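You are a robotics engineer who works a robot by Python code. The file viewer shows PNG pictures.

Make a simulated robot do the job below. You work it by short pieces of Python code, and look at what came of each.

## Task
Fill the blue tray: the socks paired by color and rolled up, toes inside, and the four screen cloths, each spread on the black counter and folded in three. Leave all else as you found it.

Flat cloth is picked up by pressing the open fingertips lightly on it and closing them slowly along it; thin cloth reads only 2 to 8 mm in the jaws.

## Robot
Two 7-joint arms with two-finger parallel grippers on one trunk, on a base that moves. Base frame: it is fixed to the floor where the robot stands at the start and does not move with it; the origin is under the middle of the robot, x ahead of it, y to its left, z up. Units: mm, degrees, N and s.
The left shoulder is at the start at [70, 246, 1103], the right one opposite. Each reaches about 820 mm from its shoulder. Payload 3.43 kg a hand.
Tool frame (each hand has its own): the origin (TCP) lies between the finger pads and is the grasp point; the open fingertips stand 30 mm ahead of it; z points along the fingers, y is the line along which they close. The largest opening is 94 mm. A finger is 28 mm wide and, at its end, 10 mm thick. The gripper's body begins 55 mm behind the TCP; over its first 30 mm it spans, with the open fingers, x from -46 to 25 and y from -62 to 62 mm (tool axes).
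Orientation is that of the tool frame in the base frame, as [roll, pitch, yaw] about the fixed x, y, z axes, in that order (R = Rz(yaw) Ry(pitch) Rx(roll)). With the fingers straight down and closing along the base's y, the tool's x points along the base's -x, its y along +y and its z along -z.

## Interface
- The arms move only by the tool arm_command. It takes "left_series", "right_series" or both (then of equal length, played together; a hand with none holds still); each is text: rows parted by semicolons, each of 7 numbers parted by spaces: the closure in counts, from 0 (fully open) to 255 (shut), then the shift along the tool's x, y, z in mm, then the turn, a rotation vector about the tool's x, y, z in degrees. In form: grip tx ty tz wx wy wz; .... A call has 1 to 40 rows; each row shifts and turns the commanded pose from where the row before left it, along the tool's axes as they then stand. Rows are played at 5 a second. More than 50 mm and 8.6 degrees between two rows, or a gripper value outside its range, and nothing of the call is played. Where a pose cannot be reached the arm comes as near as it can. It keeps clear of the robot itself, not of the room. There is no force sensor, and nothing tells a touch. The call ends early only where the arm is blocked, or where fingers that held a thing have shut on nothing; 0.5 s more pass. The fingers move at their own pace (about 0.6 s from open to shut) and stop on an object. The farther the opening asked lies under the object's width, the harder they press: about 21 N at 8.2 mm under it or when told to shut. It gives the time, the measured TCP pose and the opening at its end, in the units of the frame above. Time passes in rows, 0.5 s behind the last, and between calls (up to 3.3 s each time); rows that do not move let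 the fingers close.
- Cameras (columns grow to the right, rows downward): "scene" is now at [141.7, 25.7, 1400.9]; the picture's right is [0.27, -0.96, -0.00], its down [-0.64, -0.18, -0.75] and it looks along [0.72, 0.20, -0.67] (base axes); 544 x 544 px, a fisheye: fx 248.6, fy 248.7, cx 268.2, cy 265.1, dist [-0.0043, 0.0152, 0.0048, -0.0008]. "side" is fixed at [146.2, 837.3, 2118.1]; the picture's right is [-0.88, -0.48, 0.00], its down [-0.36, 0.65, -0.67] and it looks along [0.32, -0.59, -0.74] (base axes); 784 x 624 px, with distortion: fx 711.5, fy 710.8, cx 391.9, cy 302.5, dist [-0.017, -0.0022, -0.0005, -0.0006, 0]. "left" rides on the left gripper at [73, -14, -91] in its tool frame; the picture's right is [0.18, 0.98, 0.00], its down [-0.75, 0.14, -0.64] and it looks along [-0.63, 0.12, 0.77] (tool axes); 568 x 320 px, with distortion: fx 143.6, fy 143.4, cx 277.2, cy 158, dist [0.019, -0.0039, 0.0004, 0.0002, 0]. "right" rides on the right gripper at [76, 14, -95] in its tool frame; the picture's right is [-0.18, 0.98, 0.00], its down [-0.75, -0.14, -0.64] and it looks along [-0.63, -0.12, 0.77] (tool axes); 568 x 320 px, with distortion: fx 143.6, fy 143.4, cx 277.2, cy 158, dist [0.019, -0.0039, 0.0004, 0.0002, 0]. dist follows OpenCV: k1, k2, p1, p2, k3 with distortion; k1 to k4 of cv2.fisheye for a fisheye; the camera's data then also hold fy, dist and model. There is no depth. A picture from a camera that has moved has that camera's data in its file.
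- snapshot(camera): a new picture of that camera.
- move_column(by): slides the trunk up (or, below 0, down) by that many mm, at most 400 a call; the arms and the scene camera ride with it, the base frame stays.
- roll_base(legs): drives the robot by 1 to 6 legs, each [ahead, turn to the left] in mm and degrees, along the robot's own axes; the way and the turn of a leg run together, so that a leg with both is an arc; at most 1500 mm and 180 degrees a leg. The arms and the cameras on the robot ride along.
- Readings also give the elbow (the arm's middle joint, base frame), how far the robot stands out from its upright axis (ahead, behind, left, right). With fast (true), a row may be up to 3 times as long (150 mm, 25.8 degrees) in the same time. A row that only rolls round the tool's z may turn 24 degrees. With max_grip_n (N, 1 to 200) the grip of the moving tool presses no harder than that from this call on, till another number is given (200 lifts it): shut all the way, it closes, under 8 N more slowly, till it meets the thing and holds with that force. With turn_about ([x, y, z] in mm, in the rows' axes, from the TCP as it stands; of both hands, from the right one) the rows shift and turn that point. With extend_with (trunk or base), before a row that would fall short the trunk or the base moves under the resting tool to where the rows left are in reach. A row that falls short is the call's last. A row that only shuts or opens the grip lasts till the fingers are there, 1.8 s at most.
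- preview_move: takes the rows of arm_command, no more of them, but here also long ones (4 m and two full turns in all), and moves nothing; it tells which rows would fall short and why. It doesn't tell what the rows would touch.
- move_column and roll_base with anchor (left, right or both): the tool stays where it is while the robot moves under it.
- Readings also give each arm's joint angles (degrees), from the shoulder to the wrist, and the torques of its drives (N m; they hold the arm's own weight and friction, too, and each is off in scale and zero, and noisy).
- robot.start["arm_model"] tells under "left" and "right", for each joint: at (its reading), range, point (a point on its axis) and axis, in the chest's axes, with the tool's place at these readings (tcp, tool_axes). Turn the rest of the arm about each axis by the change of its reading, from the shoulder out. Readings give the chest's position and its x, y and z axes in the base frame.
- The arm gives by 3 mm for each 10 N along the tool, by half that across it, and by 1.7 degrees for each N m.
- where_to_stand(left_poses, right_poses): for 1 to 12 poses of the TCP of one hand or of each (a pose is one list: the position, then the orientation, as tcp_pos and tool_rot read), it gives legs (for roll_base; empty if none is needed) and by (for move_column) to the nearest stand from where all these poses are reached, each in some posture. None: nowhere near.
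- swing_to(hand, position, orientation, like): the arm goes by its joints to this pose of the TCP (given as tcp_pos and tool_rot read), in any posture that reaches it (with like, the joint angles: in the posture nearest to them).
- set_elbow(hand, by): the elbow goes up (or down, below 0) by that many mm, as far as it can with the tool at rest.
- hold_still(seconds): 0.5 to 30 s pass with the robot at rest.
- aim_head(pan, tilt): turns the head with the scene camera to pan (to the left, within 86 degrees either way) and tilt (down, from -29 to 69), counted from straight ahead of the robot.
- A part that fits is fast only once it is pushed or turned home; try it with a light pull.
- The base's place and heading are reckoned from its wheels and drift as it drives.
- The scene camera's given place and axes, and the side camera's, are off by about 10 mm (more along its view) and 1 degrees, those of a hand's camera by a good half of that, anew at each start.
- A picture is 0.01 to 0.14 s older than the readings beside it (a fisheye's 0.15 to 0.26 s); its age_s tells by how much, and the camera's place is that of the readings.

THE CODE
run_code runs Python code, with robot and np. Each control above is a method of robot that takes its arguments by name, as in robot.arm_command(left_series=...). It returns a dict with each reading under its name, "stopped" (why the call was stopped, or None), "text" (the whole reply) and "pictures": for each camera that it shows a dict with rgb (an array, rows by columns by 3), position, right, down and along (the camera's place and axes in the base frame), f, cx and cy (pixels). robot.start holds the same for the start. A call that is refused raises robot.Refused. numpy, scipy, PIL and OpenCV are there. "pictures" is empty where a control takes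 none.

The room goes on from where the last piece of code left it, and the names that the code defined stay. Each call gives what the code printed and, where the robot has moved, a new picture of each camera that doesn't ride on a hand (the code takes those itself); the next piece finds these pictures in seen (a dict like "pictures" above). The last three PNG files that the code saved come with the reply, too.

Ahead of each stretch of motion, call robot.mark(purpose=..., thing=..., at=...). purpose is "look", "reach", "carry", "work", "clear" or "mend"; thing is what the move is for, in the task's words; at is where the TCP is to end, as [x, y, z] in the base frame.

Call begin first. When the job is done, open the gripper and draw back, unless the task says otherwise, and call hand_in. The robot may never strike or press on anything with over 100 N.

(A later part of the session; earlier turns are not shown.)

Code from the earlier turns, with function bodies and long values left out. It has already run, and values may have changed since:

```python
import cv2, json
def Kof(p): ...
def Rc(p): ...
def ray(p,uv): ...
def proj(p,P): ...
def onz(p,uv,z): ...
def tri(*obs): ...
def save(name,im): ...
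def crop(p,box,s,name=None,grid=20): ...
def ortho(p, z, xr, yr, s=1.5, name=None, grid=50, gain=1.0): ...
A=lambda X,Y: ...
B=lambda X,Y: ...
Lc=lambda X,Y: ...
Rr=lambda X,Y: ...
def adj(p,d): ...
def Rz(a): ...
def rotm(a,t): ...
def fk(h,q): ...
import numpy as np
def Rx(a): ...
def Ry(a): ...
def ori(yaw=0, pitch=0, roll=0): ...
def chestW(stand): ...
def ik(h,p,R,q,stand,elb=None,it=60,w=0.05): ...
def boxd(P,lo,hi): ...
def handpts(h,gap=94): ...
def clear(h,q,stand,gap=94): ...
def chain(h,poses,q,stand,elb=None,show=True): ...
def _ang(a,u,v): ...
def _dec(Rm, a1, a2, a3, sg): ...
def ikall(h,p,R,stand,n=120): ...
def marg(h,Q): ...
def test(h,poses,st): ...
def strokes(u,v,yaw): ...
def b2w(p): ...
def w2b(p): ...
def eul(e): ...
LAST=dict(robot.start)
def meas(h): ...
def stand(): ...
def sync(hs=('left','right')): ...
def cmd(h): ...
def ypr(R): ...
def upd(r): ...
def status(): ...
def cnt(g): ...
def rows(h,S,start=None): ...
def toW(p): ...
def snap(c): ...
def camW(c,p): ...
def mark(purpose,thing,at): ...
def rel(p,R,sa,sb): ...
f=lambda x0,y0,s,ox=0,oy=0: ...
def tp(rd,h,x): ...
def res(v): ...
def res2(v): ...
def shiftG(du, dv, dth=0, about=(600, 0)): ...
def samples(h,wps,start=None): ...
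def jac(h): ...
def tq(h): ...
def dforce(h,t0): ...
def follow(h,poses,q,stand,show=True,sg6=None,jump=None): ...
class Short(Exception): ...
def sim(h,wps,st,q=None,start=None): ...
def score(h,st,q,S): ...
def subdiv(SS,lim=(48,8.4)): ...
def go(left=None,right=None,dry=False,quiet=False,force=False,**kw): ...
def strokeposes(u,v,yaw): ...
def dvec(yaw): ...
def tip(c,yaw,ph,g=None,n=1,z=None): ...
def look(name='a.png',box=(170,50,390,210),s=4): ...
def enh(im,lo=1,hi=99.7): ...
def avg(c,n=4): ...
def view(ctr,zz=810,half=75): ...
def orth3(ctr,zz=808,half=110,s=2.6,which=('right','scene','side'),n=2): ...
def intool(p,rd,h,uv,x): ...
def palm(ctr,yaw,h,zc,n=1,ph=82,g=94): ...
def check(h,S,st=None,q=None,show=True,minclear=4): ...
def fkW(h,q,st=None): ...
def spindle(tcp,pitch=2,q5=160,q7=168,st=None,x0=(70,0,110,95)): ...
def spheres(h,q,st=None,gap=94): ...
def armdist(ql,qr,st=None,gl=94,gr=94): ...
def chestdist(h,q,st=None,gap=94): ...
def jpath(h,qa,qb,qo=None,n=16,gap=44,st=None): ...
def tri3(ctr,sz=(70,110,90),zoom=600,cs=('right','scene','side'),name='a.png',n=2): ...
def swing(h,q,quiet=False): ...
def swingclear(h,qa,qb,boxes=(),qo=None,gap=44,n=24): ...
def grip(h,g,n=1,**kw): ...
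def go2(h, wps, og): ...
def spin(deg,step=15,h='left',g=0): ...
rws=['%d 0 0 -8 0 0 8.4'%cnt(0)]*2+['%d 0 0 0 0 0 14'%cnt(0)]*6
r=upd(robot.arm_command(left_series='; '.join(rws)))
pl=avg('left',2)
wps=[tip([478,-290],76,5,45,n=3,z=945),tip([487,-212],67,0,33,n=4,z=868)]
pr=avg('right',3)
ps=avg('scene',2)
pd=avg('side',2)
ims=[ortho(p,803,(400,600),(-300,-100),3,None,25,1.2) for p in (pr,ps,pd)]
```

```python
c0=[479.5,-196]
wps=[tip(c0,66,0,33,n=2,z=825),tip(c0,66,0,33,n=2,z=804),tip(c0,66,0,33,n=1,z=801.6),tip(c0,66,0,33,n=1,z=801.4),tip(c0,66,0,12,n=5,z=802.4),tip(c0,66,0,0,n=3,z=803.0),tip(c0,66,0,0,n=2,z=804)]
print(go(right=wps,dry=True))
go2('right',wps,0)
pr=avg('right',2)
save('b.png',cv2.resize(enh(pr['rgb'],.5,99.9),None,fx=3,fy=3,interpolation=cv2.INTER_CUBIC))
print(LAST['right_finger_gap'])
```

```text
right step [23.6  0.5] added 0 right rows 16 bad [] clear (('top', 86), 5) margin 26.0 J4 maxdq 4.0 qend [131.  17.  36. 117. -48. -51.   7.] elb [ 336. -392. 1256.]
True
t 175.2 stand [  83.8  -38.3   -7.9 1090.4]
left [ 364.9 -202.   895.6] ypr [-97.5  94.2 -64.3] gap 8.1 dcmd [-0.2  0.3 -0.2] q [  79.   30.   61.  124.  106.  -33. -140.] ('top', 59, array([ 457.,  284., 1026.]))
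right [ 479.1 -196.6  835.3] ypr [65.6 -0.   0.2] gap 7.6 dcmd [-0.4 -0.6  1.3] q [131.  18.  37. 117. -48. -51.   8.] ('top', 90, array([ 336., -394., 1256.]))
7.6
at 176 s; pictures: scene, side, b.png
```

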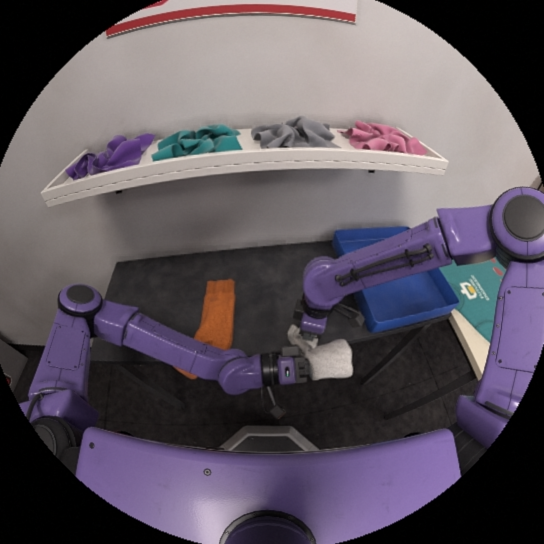

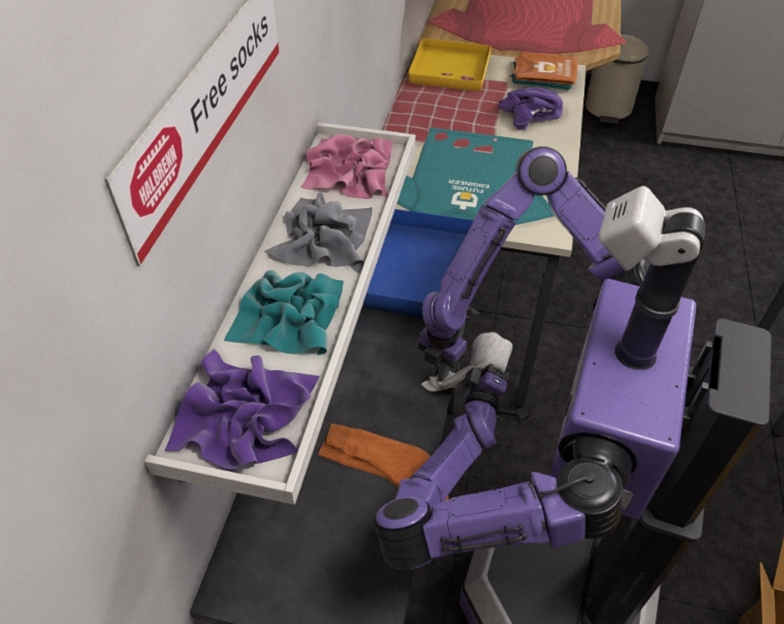

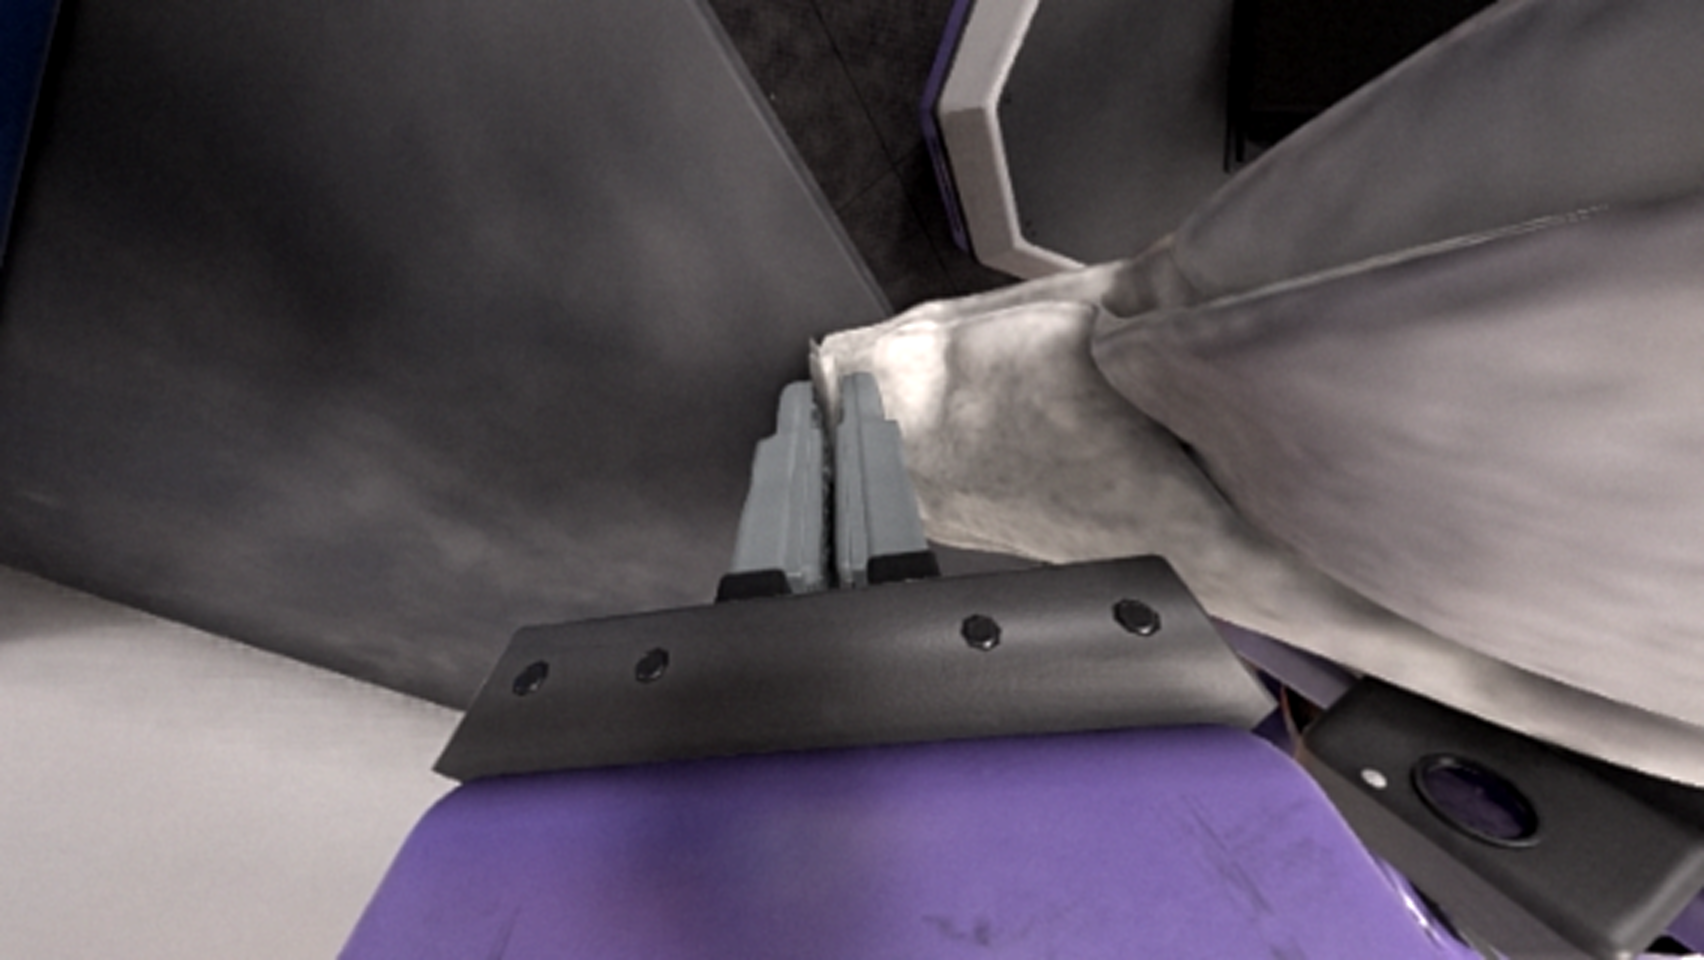

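```python
mark('work','white socks',[522,-222,968])
wps=[tip([492,-203],70,0,0,n=2,z=826),tip([509,-214],77,0,0,n=2,z=862),tip([520,-220],84,0,0,n=2,z=902),tip([522,-222],88,0,0,n=3,z=938)]
print(go(right=wps,dry=True))
go2('right',wps,0)
P=tri3(np.array([430,-215,920.]),sz=(150,80,80),zoom=600,cs=('right','scene','side'))
pr=avg('right',2); pl=avg('left',2)
save('b.png',np.vstack([cv2.resize(enh(p['rgb'],.5,99.9),None,fx=2,fy=2,interpolation=cv2.INTER_CUBIC) for p in (pr,pl)]))
```

```text
right step [22.3  3.5] added 0 right rows 9 bad [] clear (('shelf', 33), 8) margin 28.0 J4 maxdq 5.0 qend [137.  29.  47. 108. -31. -80. -18.] elb [ 293. -440. 1271.]
True
t 178.9 stand [  83.9  -38.3   -7.9 1089.9]
left [ 365.1 -202.   895.5] ypr [-97.5  94.2 -64.3] gap 8.1 dcmd [-0.   0.3 -0.3] q [  79.   30.   61.  124.  106.  -33. -141.] ('top', 59, array([ 457.,  284., 1026.]))
right [ 521.6 -222.2  968.6] ypr [87.4  0.2  0. ] gap 7.0 dcmd [-0.4 -0.2  0.6] q [139.  29.  46. 109. -30. -79. -18.] ('shelf', 33, array([ 291., -437., 1275.]))
at 180 s; pictures: scene, side, a.png, b.png
```

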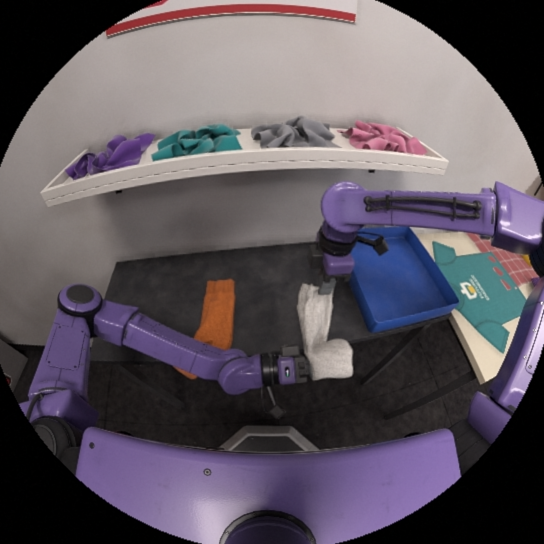

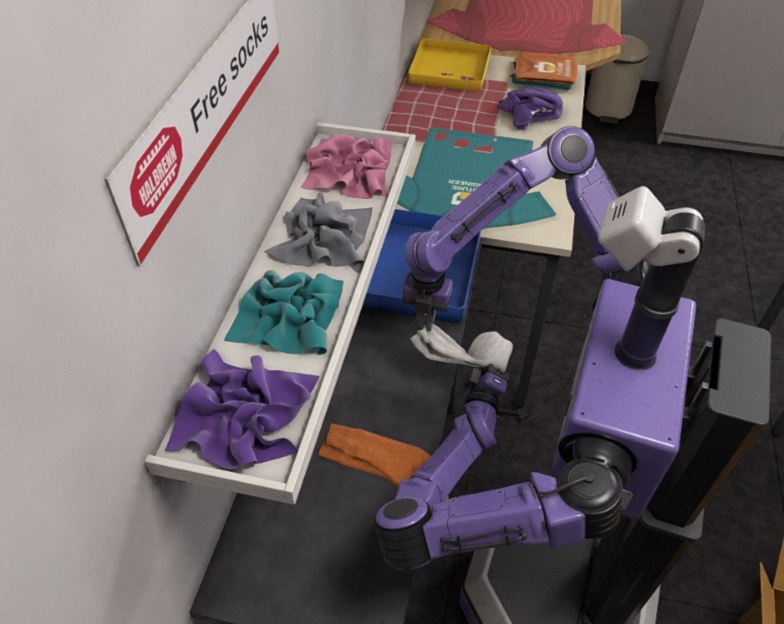

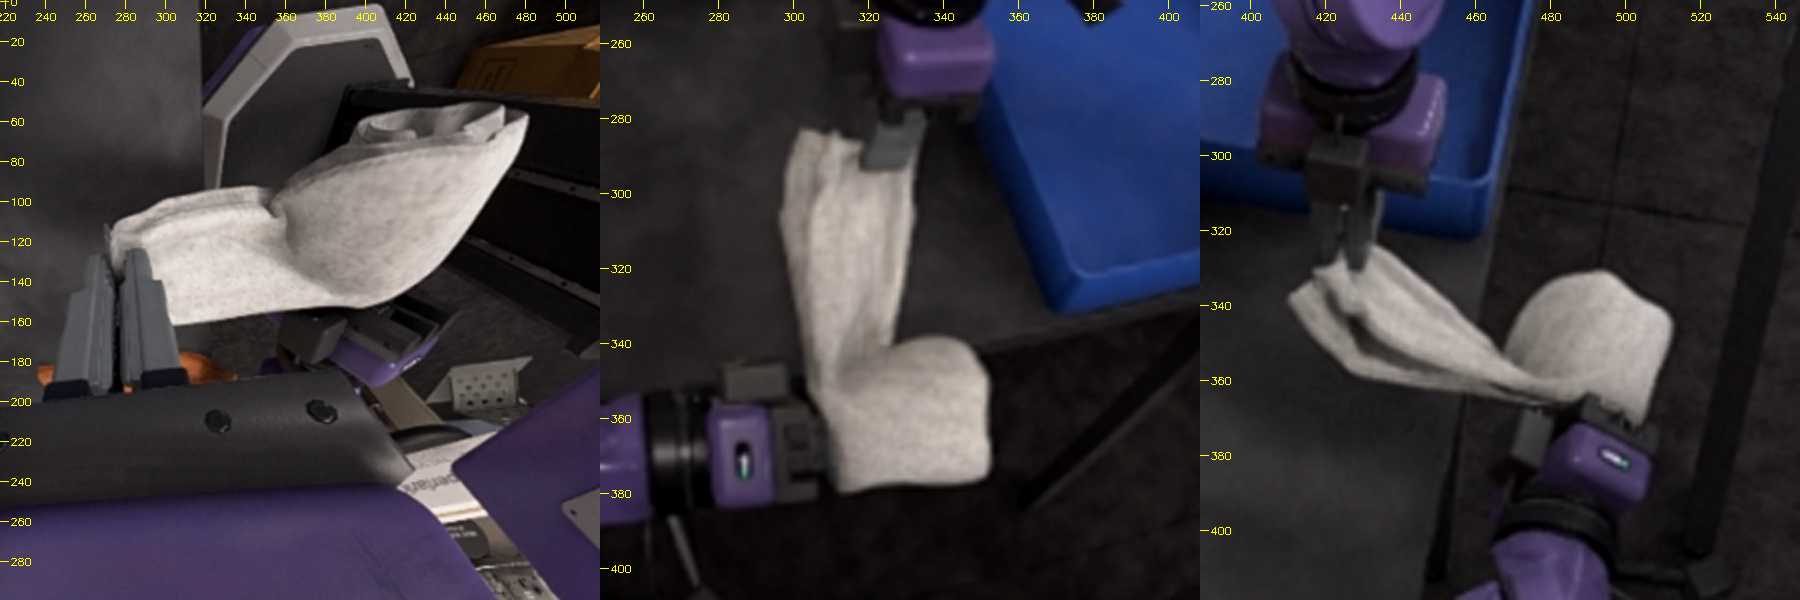

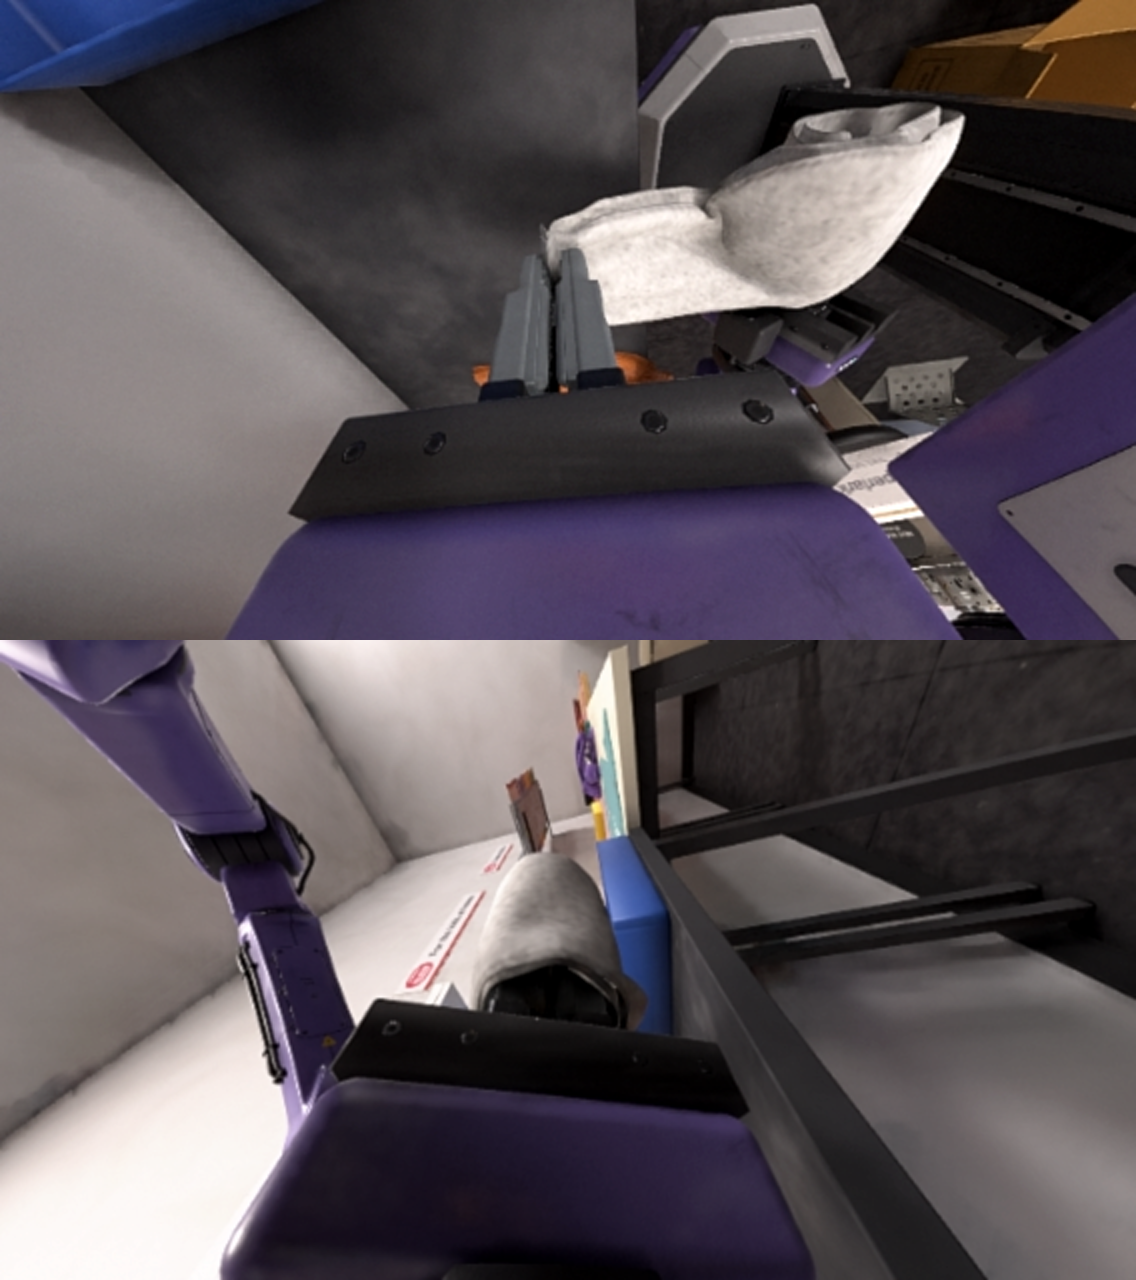

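```python
q0=np.array(LAST['left_joint angles']); p0,R0=meas('left')
def matchroll(q,R0):
    best=None
    for d7 in np.arange(-60,60,.5):
        qq=q.copy(); qq[6]+=d7; R=fkW('left',qq)[1]; s=R[:,0]@R0[:,0]
        if best is None or s>best[0]: best=(s,qq)
    return best[1]
q1,p1,R1,e1,c1=spindle(np.array([376,-175,925.]),pitch=-3,q5=q0[4],q7=q0[6]); q1=matchroll(q1,R0)
q2,p2,R2,e2,c2=spindle(np.array([459,-175,925.]),pitch=-3,q5=q1[4]-180,q7=q1[6],x0=q1[:4])
for q,e,c_ in((q1,e1,c1),(q2,e2,c2)): print(q.round(1),fkW('left',q)[0].round(),fkW('left',q)[1][:,2].round(2),fkW('left',q)[1][:,0].round(2),e.round(),c_)
for a,b in((q0,q1),(q1,q2)):
    for t in np.linspace(0,1,6):
        q=a+(b-a)*t; p,R,Ps=fkW('left',q); print(p.round(),R[:,2].round(2),Ps[3].round(),clear('left',q) if False else '')
print([ (j['range']) for j in robot.start['arm_model']['left']['joints']] if 'joints' in robot.start['arm_model']['left'] else robot.start['arm_model']['left'].keys())
```

```text
[  58.2   44.1   88.1  130.6  105.7    0.  -164.2] [ 376. -175.  925.] [-0.1  -0.99 -0.05] [-0.9   0.11 -0.43] [404. 348. 969.] 3.050916166390016e-23
[  57.3   43.6   94.1  122.5  -74.3    0.  -164.2] [ 459. -175.  925.] [ 0.06 -1.   -0.05] [0.88 0.02 0.48] [405. 346. 967.] 1.441252768072988e-22
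[ 365. -202.  896.] [-0.06 -1.    0.03] [ 457.  284. 1026.] 
[ 366. -201.  903.] [-0.06 -1.    0.02] [ 449.  297. 1011.] 
[ 367. -199.  910.] [-0.07 -1.    0.  ] [439. 309. 998.] 
[ 370. -193.  916.] [-0.07 -1.   -0.01] [428. 322. 987.] 
[ 373. -185.  921.] [-0.09 -1.   -0.03] [416. 335. 977.] 
[ 376. -175.  925.] [-0.1  -0.99 -0.05] [404. 348. 969.] 
[ 376. -175.  925.] [-0.1  -0.99 -0.05] [404. 348. 969.] 
[ 392. -176.  924.] [-0.07 -1.   -0.05] [404. 347. 968.] 
[ 409. -177.  924.] [-0.04 -1.   -0.05] [404. 347. 968.] 
[ 426. -177.  924.] [-0.01 -1.   -0.05] [404. 346. 968.] 
[ 442. -176.  924.] [ 0.02 -1.   -0.05] [404. 346. 968.] 
[ 459. -175.  925.] [ 0.06 -1.   -0.05] [405. 346. 967.] 
dict_keys(['at', 'range', 'point', 'axis', 'slides', 'tcp', 'tool_axes'])
at 180 s; pictures: none, as the robot has not moved
```

```python
print(robot.start['arm_model']['left']['range'])
q1[4]-=10; q1[6]+=10
mark('work','white socks',[376,-175,925])
r=swing('left',q1)
P=tri3(np.array([430,-205,925.]),sz=(150,80,80),zoom=600,cs=('right','scene','side'))
print(LAST['right_finger_gap'],LAST['left_joint angles'])
```

```text
[[-66.0, 170.0], [-23.0, 147.0], [-147.0, 147.0], [2.0, 144.0], [-164.0, 164.0], [-164.0, 164.0], [-172.0, 172.0]]
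[]
t 181.4 stand [  84.   -38.5   -7.9 1091. ]
left [ 376.1 -175.3  924.7] ypr [-89.8  83.5 -64.5] gap 8.1 dcmd [0. 0. 0.] q [  68.   43.   79.  130.   92.   -8. -143.] ('top', 88, array([421., 342., 998.]))
right [ 521.7 -222.6  968.3] ypr [87.4  0.1  0. ] gap 7.0 dcmd [-0.3 -0.6  0.3] q [138.  29.  46. 109. -30. -78. -18.] ('shelf', 34, array([ 291., -438., 1275.]))
7.0 [67.5, 43.2, 79.2, 130.5, 92.1, -7.6, -143.1]
at 182 s; pictures: scene, side, a.png
```

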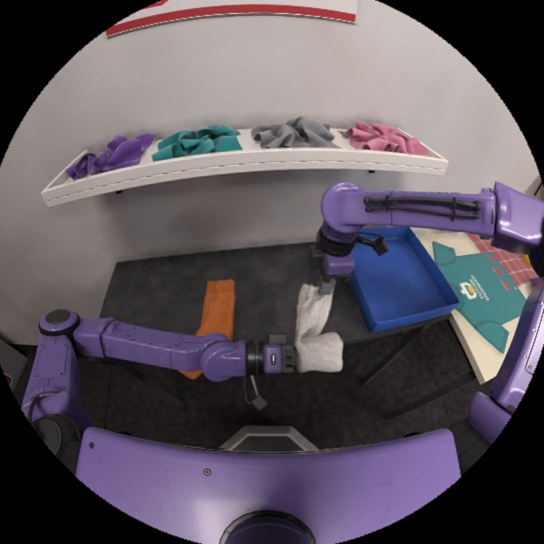

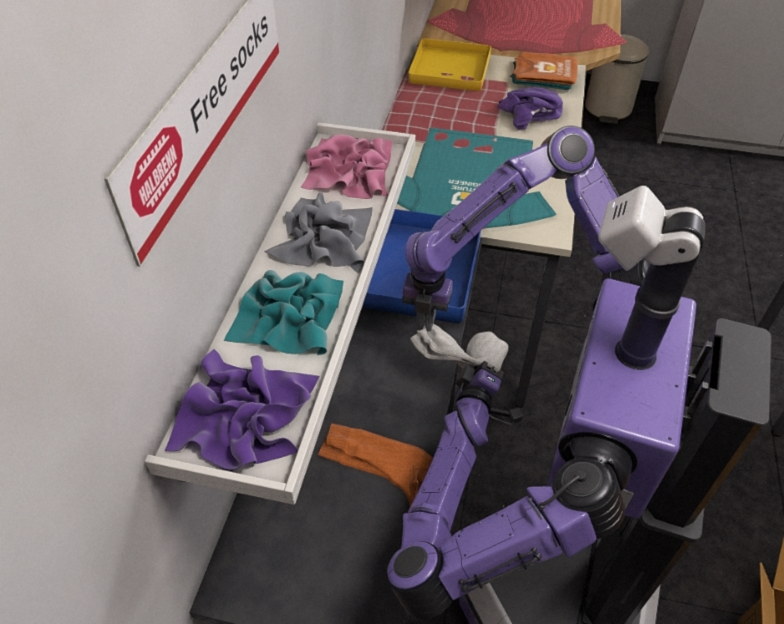

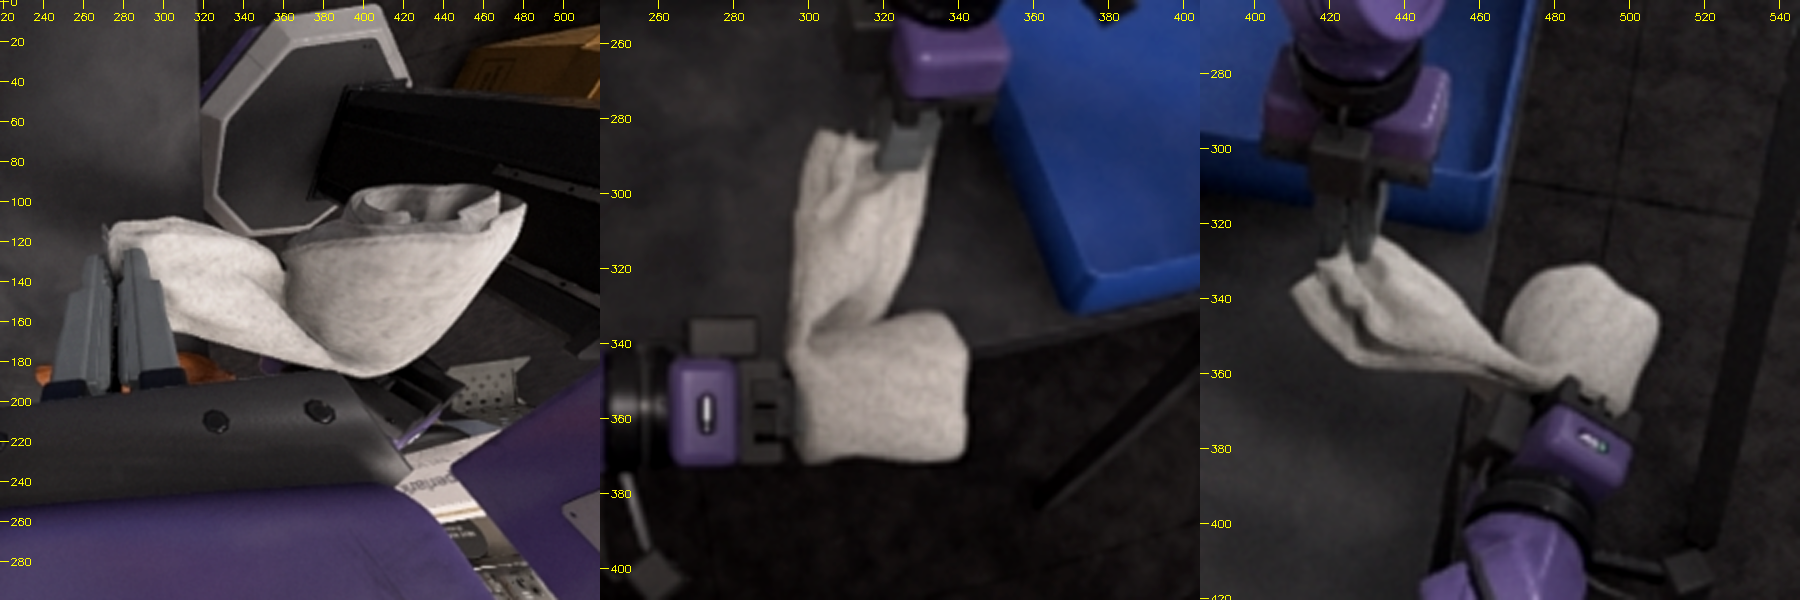

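```python
q0=np.array(LAST['left_joint angles'])
q2,p2,R2,e2,c2=spindle(np.array([416,-175,935.]),pitch=-5,q5=0,q7=q0[6],x0=q0[:4])
print(q2.round(1),e2.round(),swingclear('left',q0,q2,(),np.array(LAST['right_joint angles']),8))
for t in np.linspace(0,1,6):
    q=q0+(q2-q0)*t; p,R,Ps=fkW('left',q); print(p.round(),R[:,2].round(2),(p+R@np.array([104,-18,-105])).round())
mark('work','white socks',[416,-175,935])
r=swing('left',q2)
P=tri3(np.array([460,-205,935.]),sz=(150,70,70),zoom=600,cs=('right','scene','side'))
print(LAST['right_finger_gap'],LAST['left_joint angles'])
```

```text
[  65.2   44.4   86.9  127.7    0.     0.  -143.1] [416. 347. 994.] [47 59 69]
[ 375. -176.  925.] [-0.1  -0.99 -0.05] [285. -60. 902.]
[ 378. -175.  929.] [-0.12 -0.99 -0.04] [304. -58. 875.]
[ 383. -175.  931.] [-0.12 -0.99 -0.05] [332. -59. 854.]
[ 391. -175.  931.] [-0.11 -0.99 -0.07] [368. -60. 840.]
[ 403. -175.  932.] [-0.09 -0.99 -0.08] [410. -62. 836.]
[ 416. -175.  935.] [-0.05 -0.99 -0.09] [452. -63. 843.]
[]
t 184.0 stand [  84.   -38.3   -7.9 1089.5]
left [ 416.1 -174.8  934.6] ypr [-95.5  84.3  26.3] gap 8.1 dcmd [0. 0. 0.] q [  66.   44.   87.  128.   30.    0. -173.] ('top', 47, array([417., 347., 994.]))
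right [ 521.8 -222.1  969.1] ypr [87.9  0.1  0. ] gap 7.0 dcmd [-0.2 -0.1  1.1] q [139.  29.  46. 108. -30. -79. -18.] ('shelf', 33, array([ 291., -437., 1274.]))
7.0 [65.6, 44.4, 86.7, 127.8, 30.5, 0.0, -173.3]
at 186 s; pictures: scene, side, a.png
```

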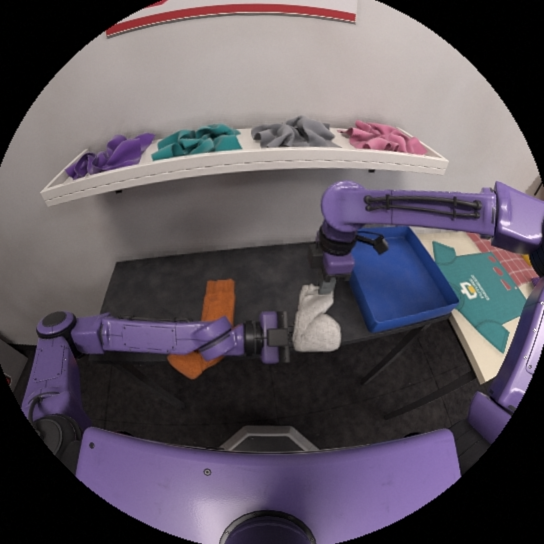

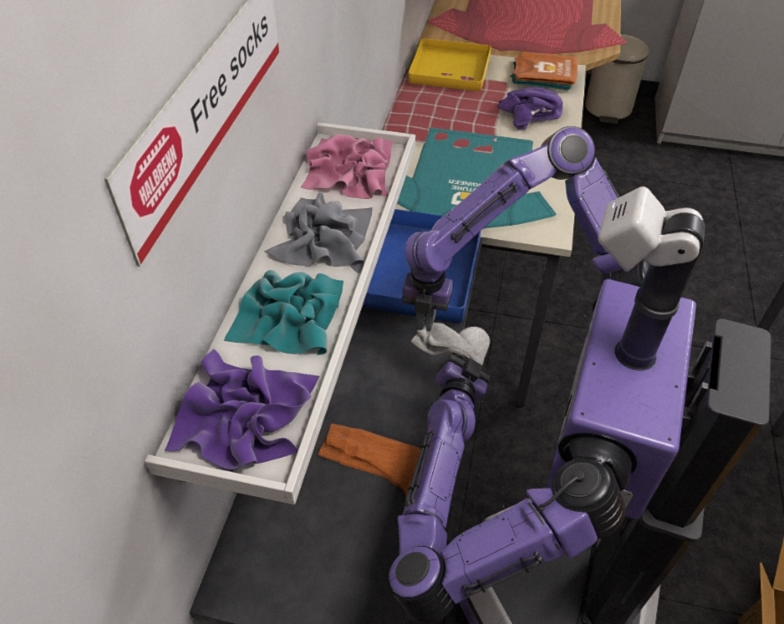

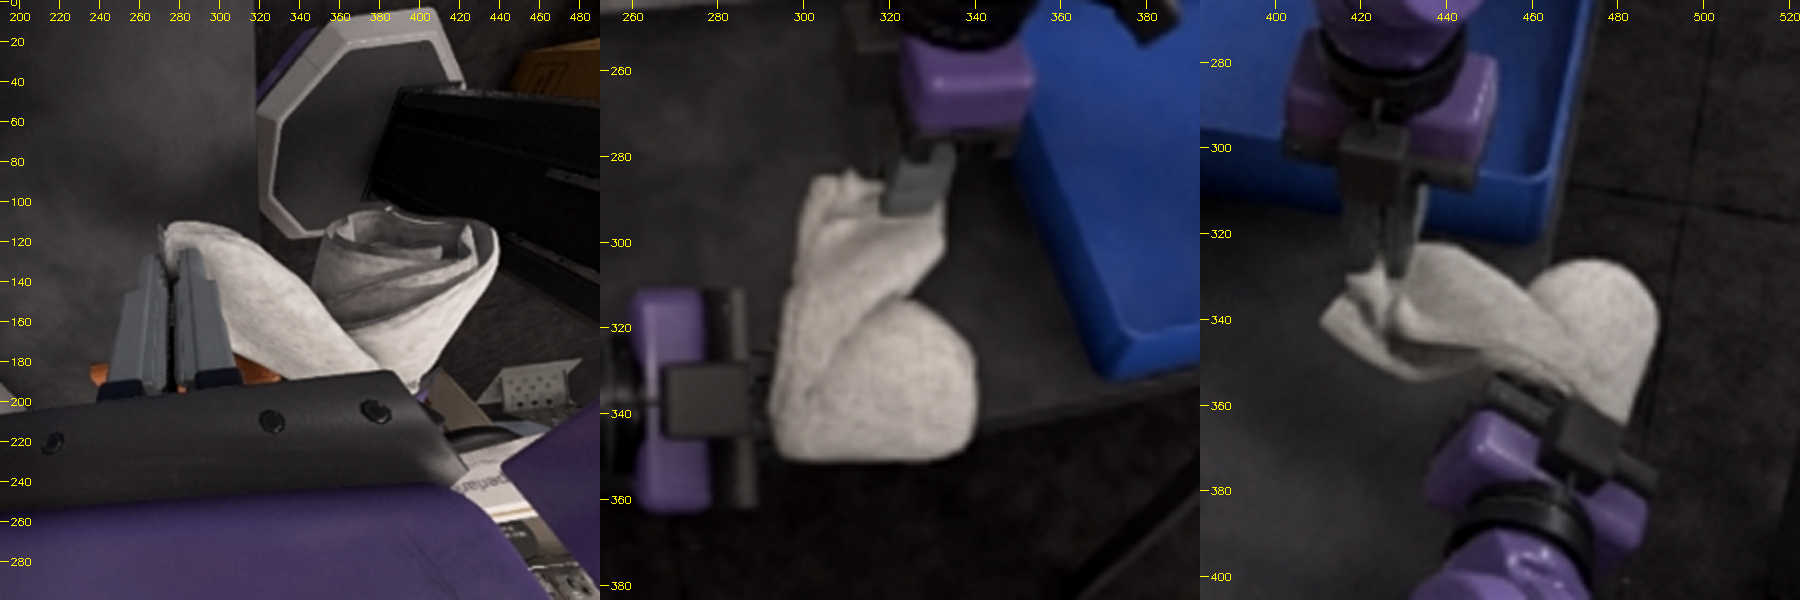

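```python
q0=np.array(LAST['left_joint angles'])
q2,p2,R2,e2,c2=spindle(np.array([459,-172,932.]),pitch=-6,q5=q0[4]-100-3,q7=q0[6]+3,x0=q0[:4])
print(q2.round(1),e2.round(),swingclear('left',q0,q2,(),np.array(LAST['right_joint angles']),8))
for t in np.linspace(0,1,6):
    q=q0+(q2-q0)*t; p,R,Ps=fkW('left',q); print(p.round(),R[:,2].round(2),(p+R@np.array([104,-18,-105])).round())
mark('work','white socks',[459,-172,932])
r=swing('left',q2)
P=tri3(np.array([480,-200,935.]),sz=(150,60,60),zoom=600,cs=('right','scene','side'))
pl=avg('left',2); save('b.png',cv2.resize(enh(pl['rgb'],.5,99.9),None,fx=2,fy=2,interpolation=cv2.INTER_CUBIC))
print(LAST['right_finger_gap'],LAST['left_joint angles'])
```

```text
[  66.8   44.5   87.8  123.5  -72.5    0.  -170.3] [419. 347. 999.] [ 44  25 140]
[ 416. -175.  935.] [-0.05 -0.99 -0.09] [452. -63. 843.]
[ 424. -174.  934.] [-0.04 -1.   -0.09] [492. -65. 860.]
[ 433. -174.  933.] [-0.02 -1.   -0.1 ] [524. -66. 887.]
[ 442. -173.  933.] [-0.01 -1.   -0.1 ] [545. -67. 921.]
[ 450. -173.  932.] [ 0.01 -0.99 -0.1 ] [554. -69. 958.]
[ 459. -172.  932.] [ 0.03 -0.99 -0.1 ] [549. -71. 994.]
[]
t 189.3 stand [  84.   -38.3   -7.9 1089.5]
left [ 459.2 -172.4  931.4] ypr [ 99.  -80.3  50.9] gap 8.1 dcmd [0. 0. 0.] q [  67.   44.   87.  124.  -69.    0. -173.] ('top', 60, array([ 419.,  347., 1000.]))
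right [ 521.1 -222.8  968.8] ypr [88.   0.2  0.1] gap 7.0 dcmd [-0.9 -0.8  0.8] q [139.  29.  46. 109. -30. -79. -18.] ('shelf', 33, array([ 290., -438., 1274.]))
7.0 [67.1, 44.4, 87.4, 123.5, -69.3, 0.1, -173.4]
at 192 s; pictures: scene, side, a.png, b.png
```

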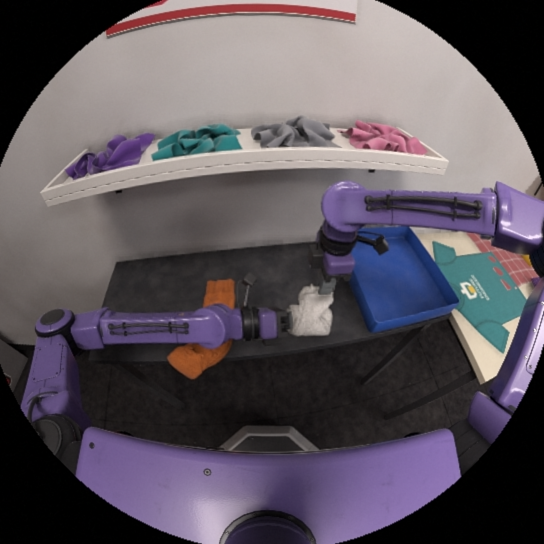

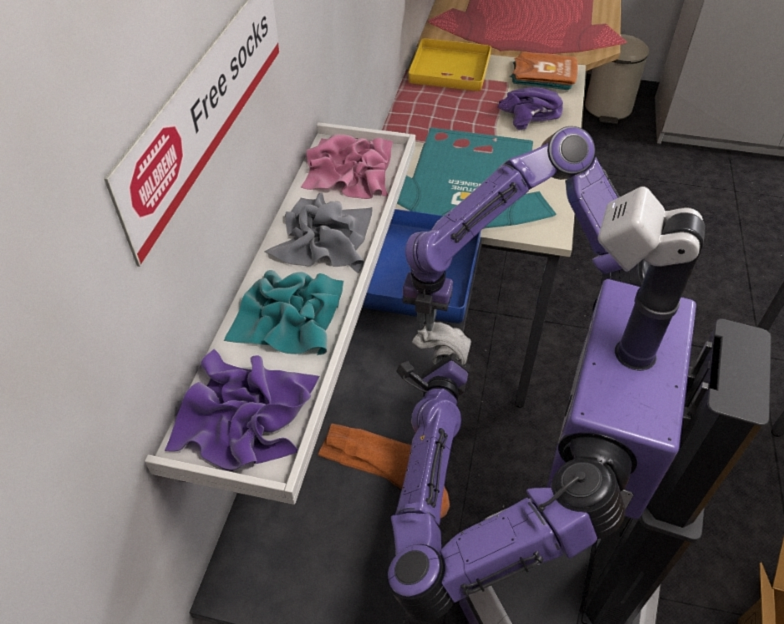

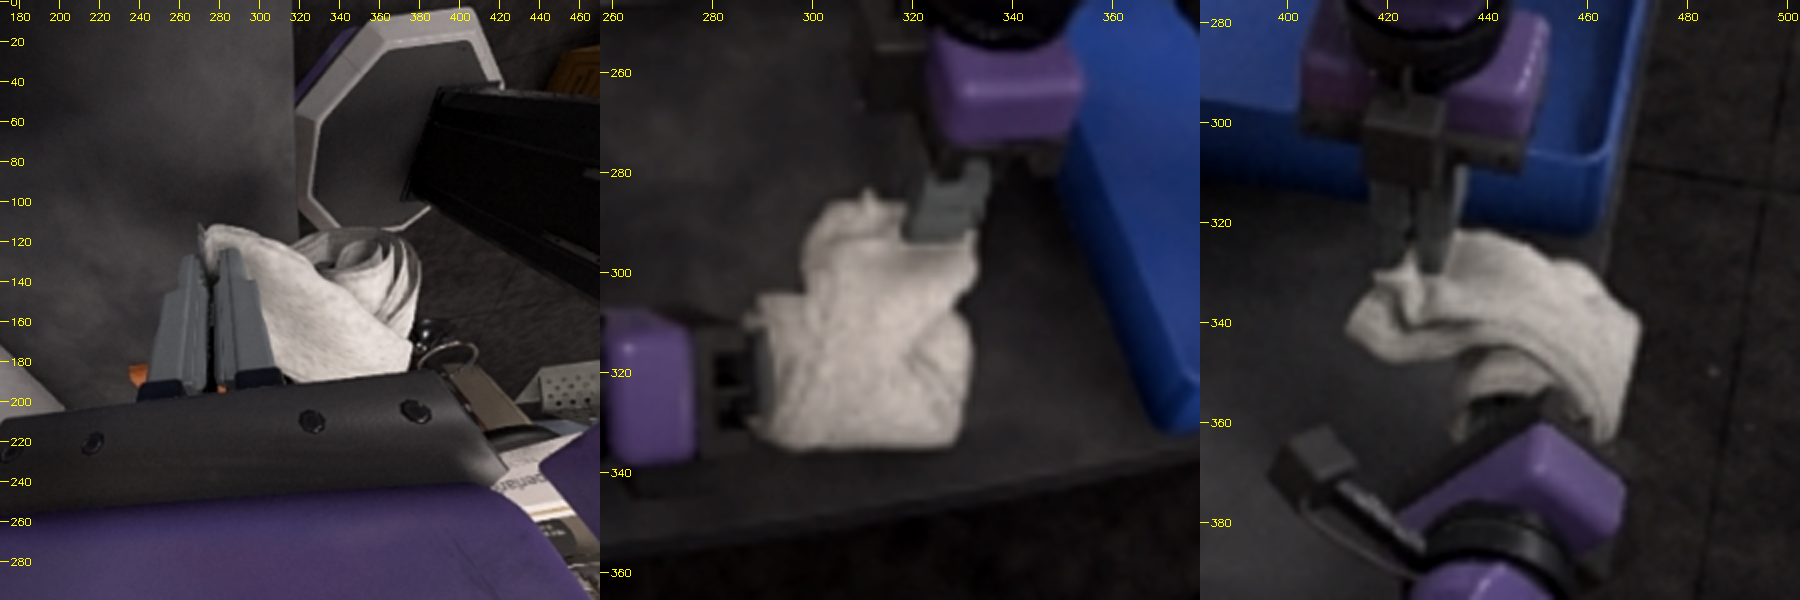

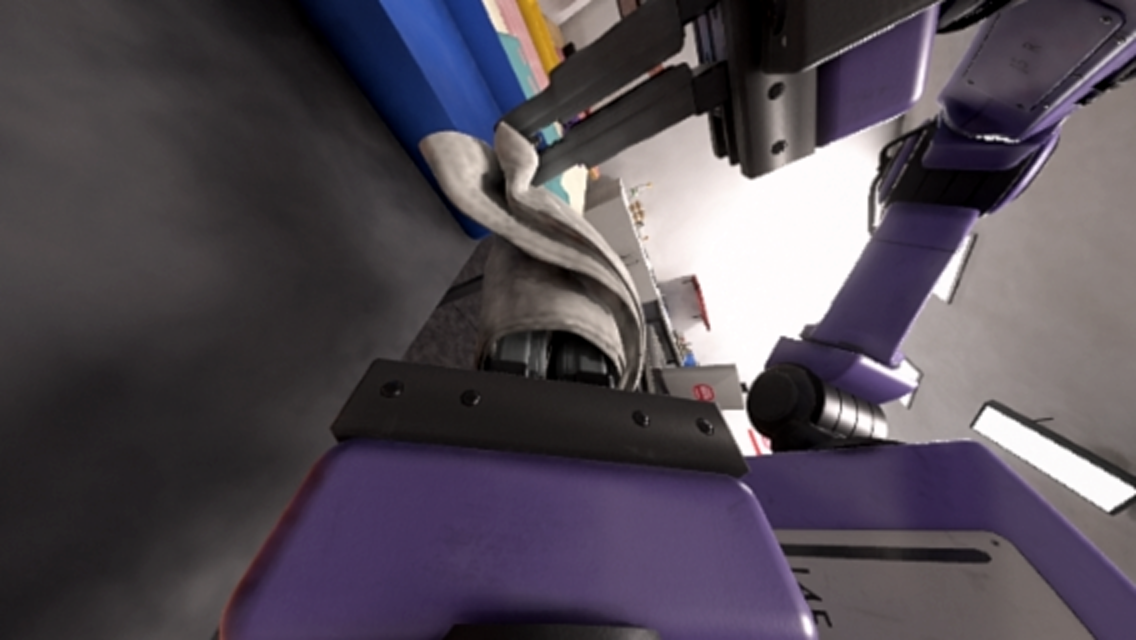

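```python
pd=avg('side',4); ps=avg('scene',4)
a=ortho(pd,1197,(600,850),(-530,360),2,None,50,1.3)
b=ortho(pd,1197,(600,850),(-120,340),3.87,None,0,1.5)
save('a.png',np.vstack([a,cv2.resize(b,(a.shape[1],int(b.shape[0]*a.shape[1]/b.shape[1])))]))
save('b.png',np.hstack([ortho(ps,856,(420,850),(-720,-320),2,None,50,1.2),ortho(pd,856,(420,850),(-720,-320),2,None,50,1.2)]))
```

```text
at 192 s; pictures: a.png, b.png
```

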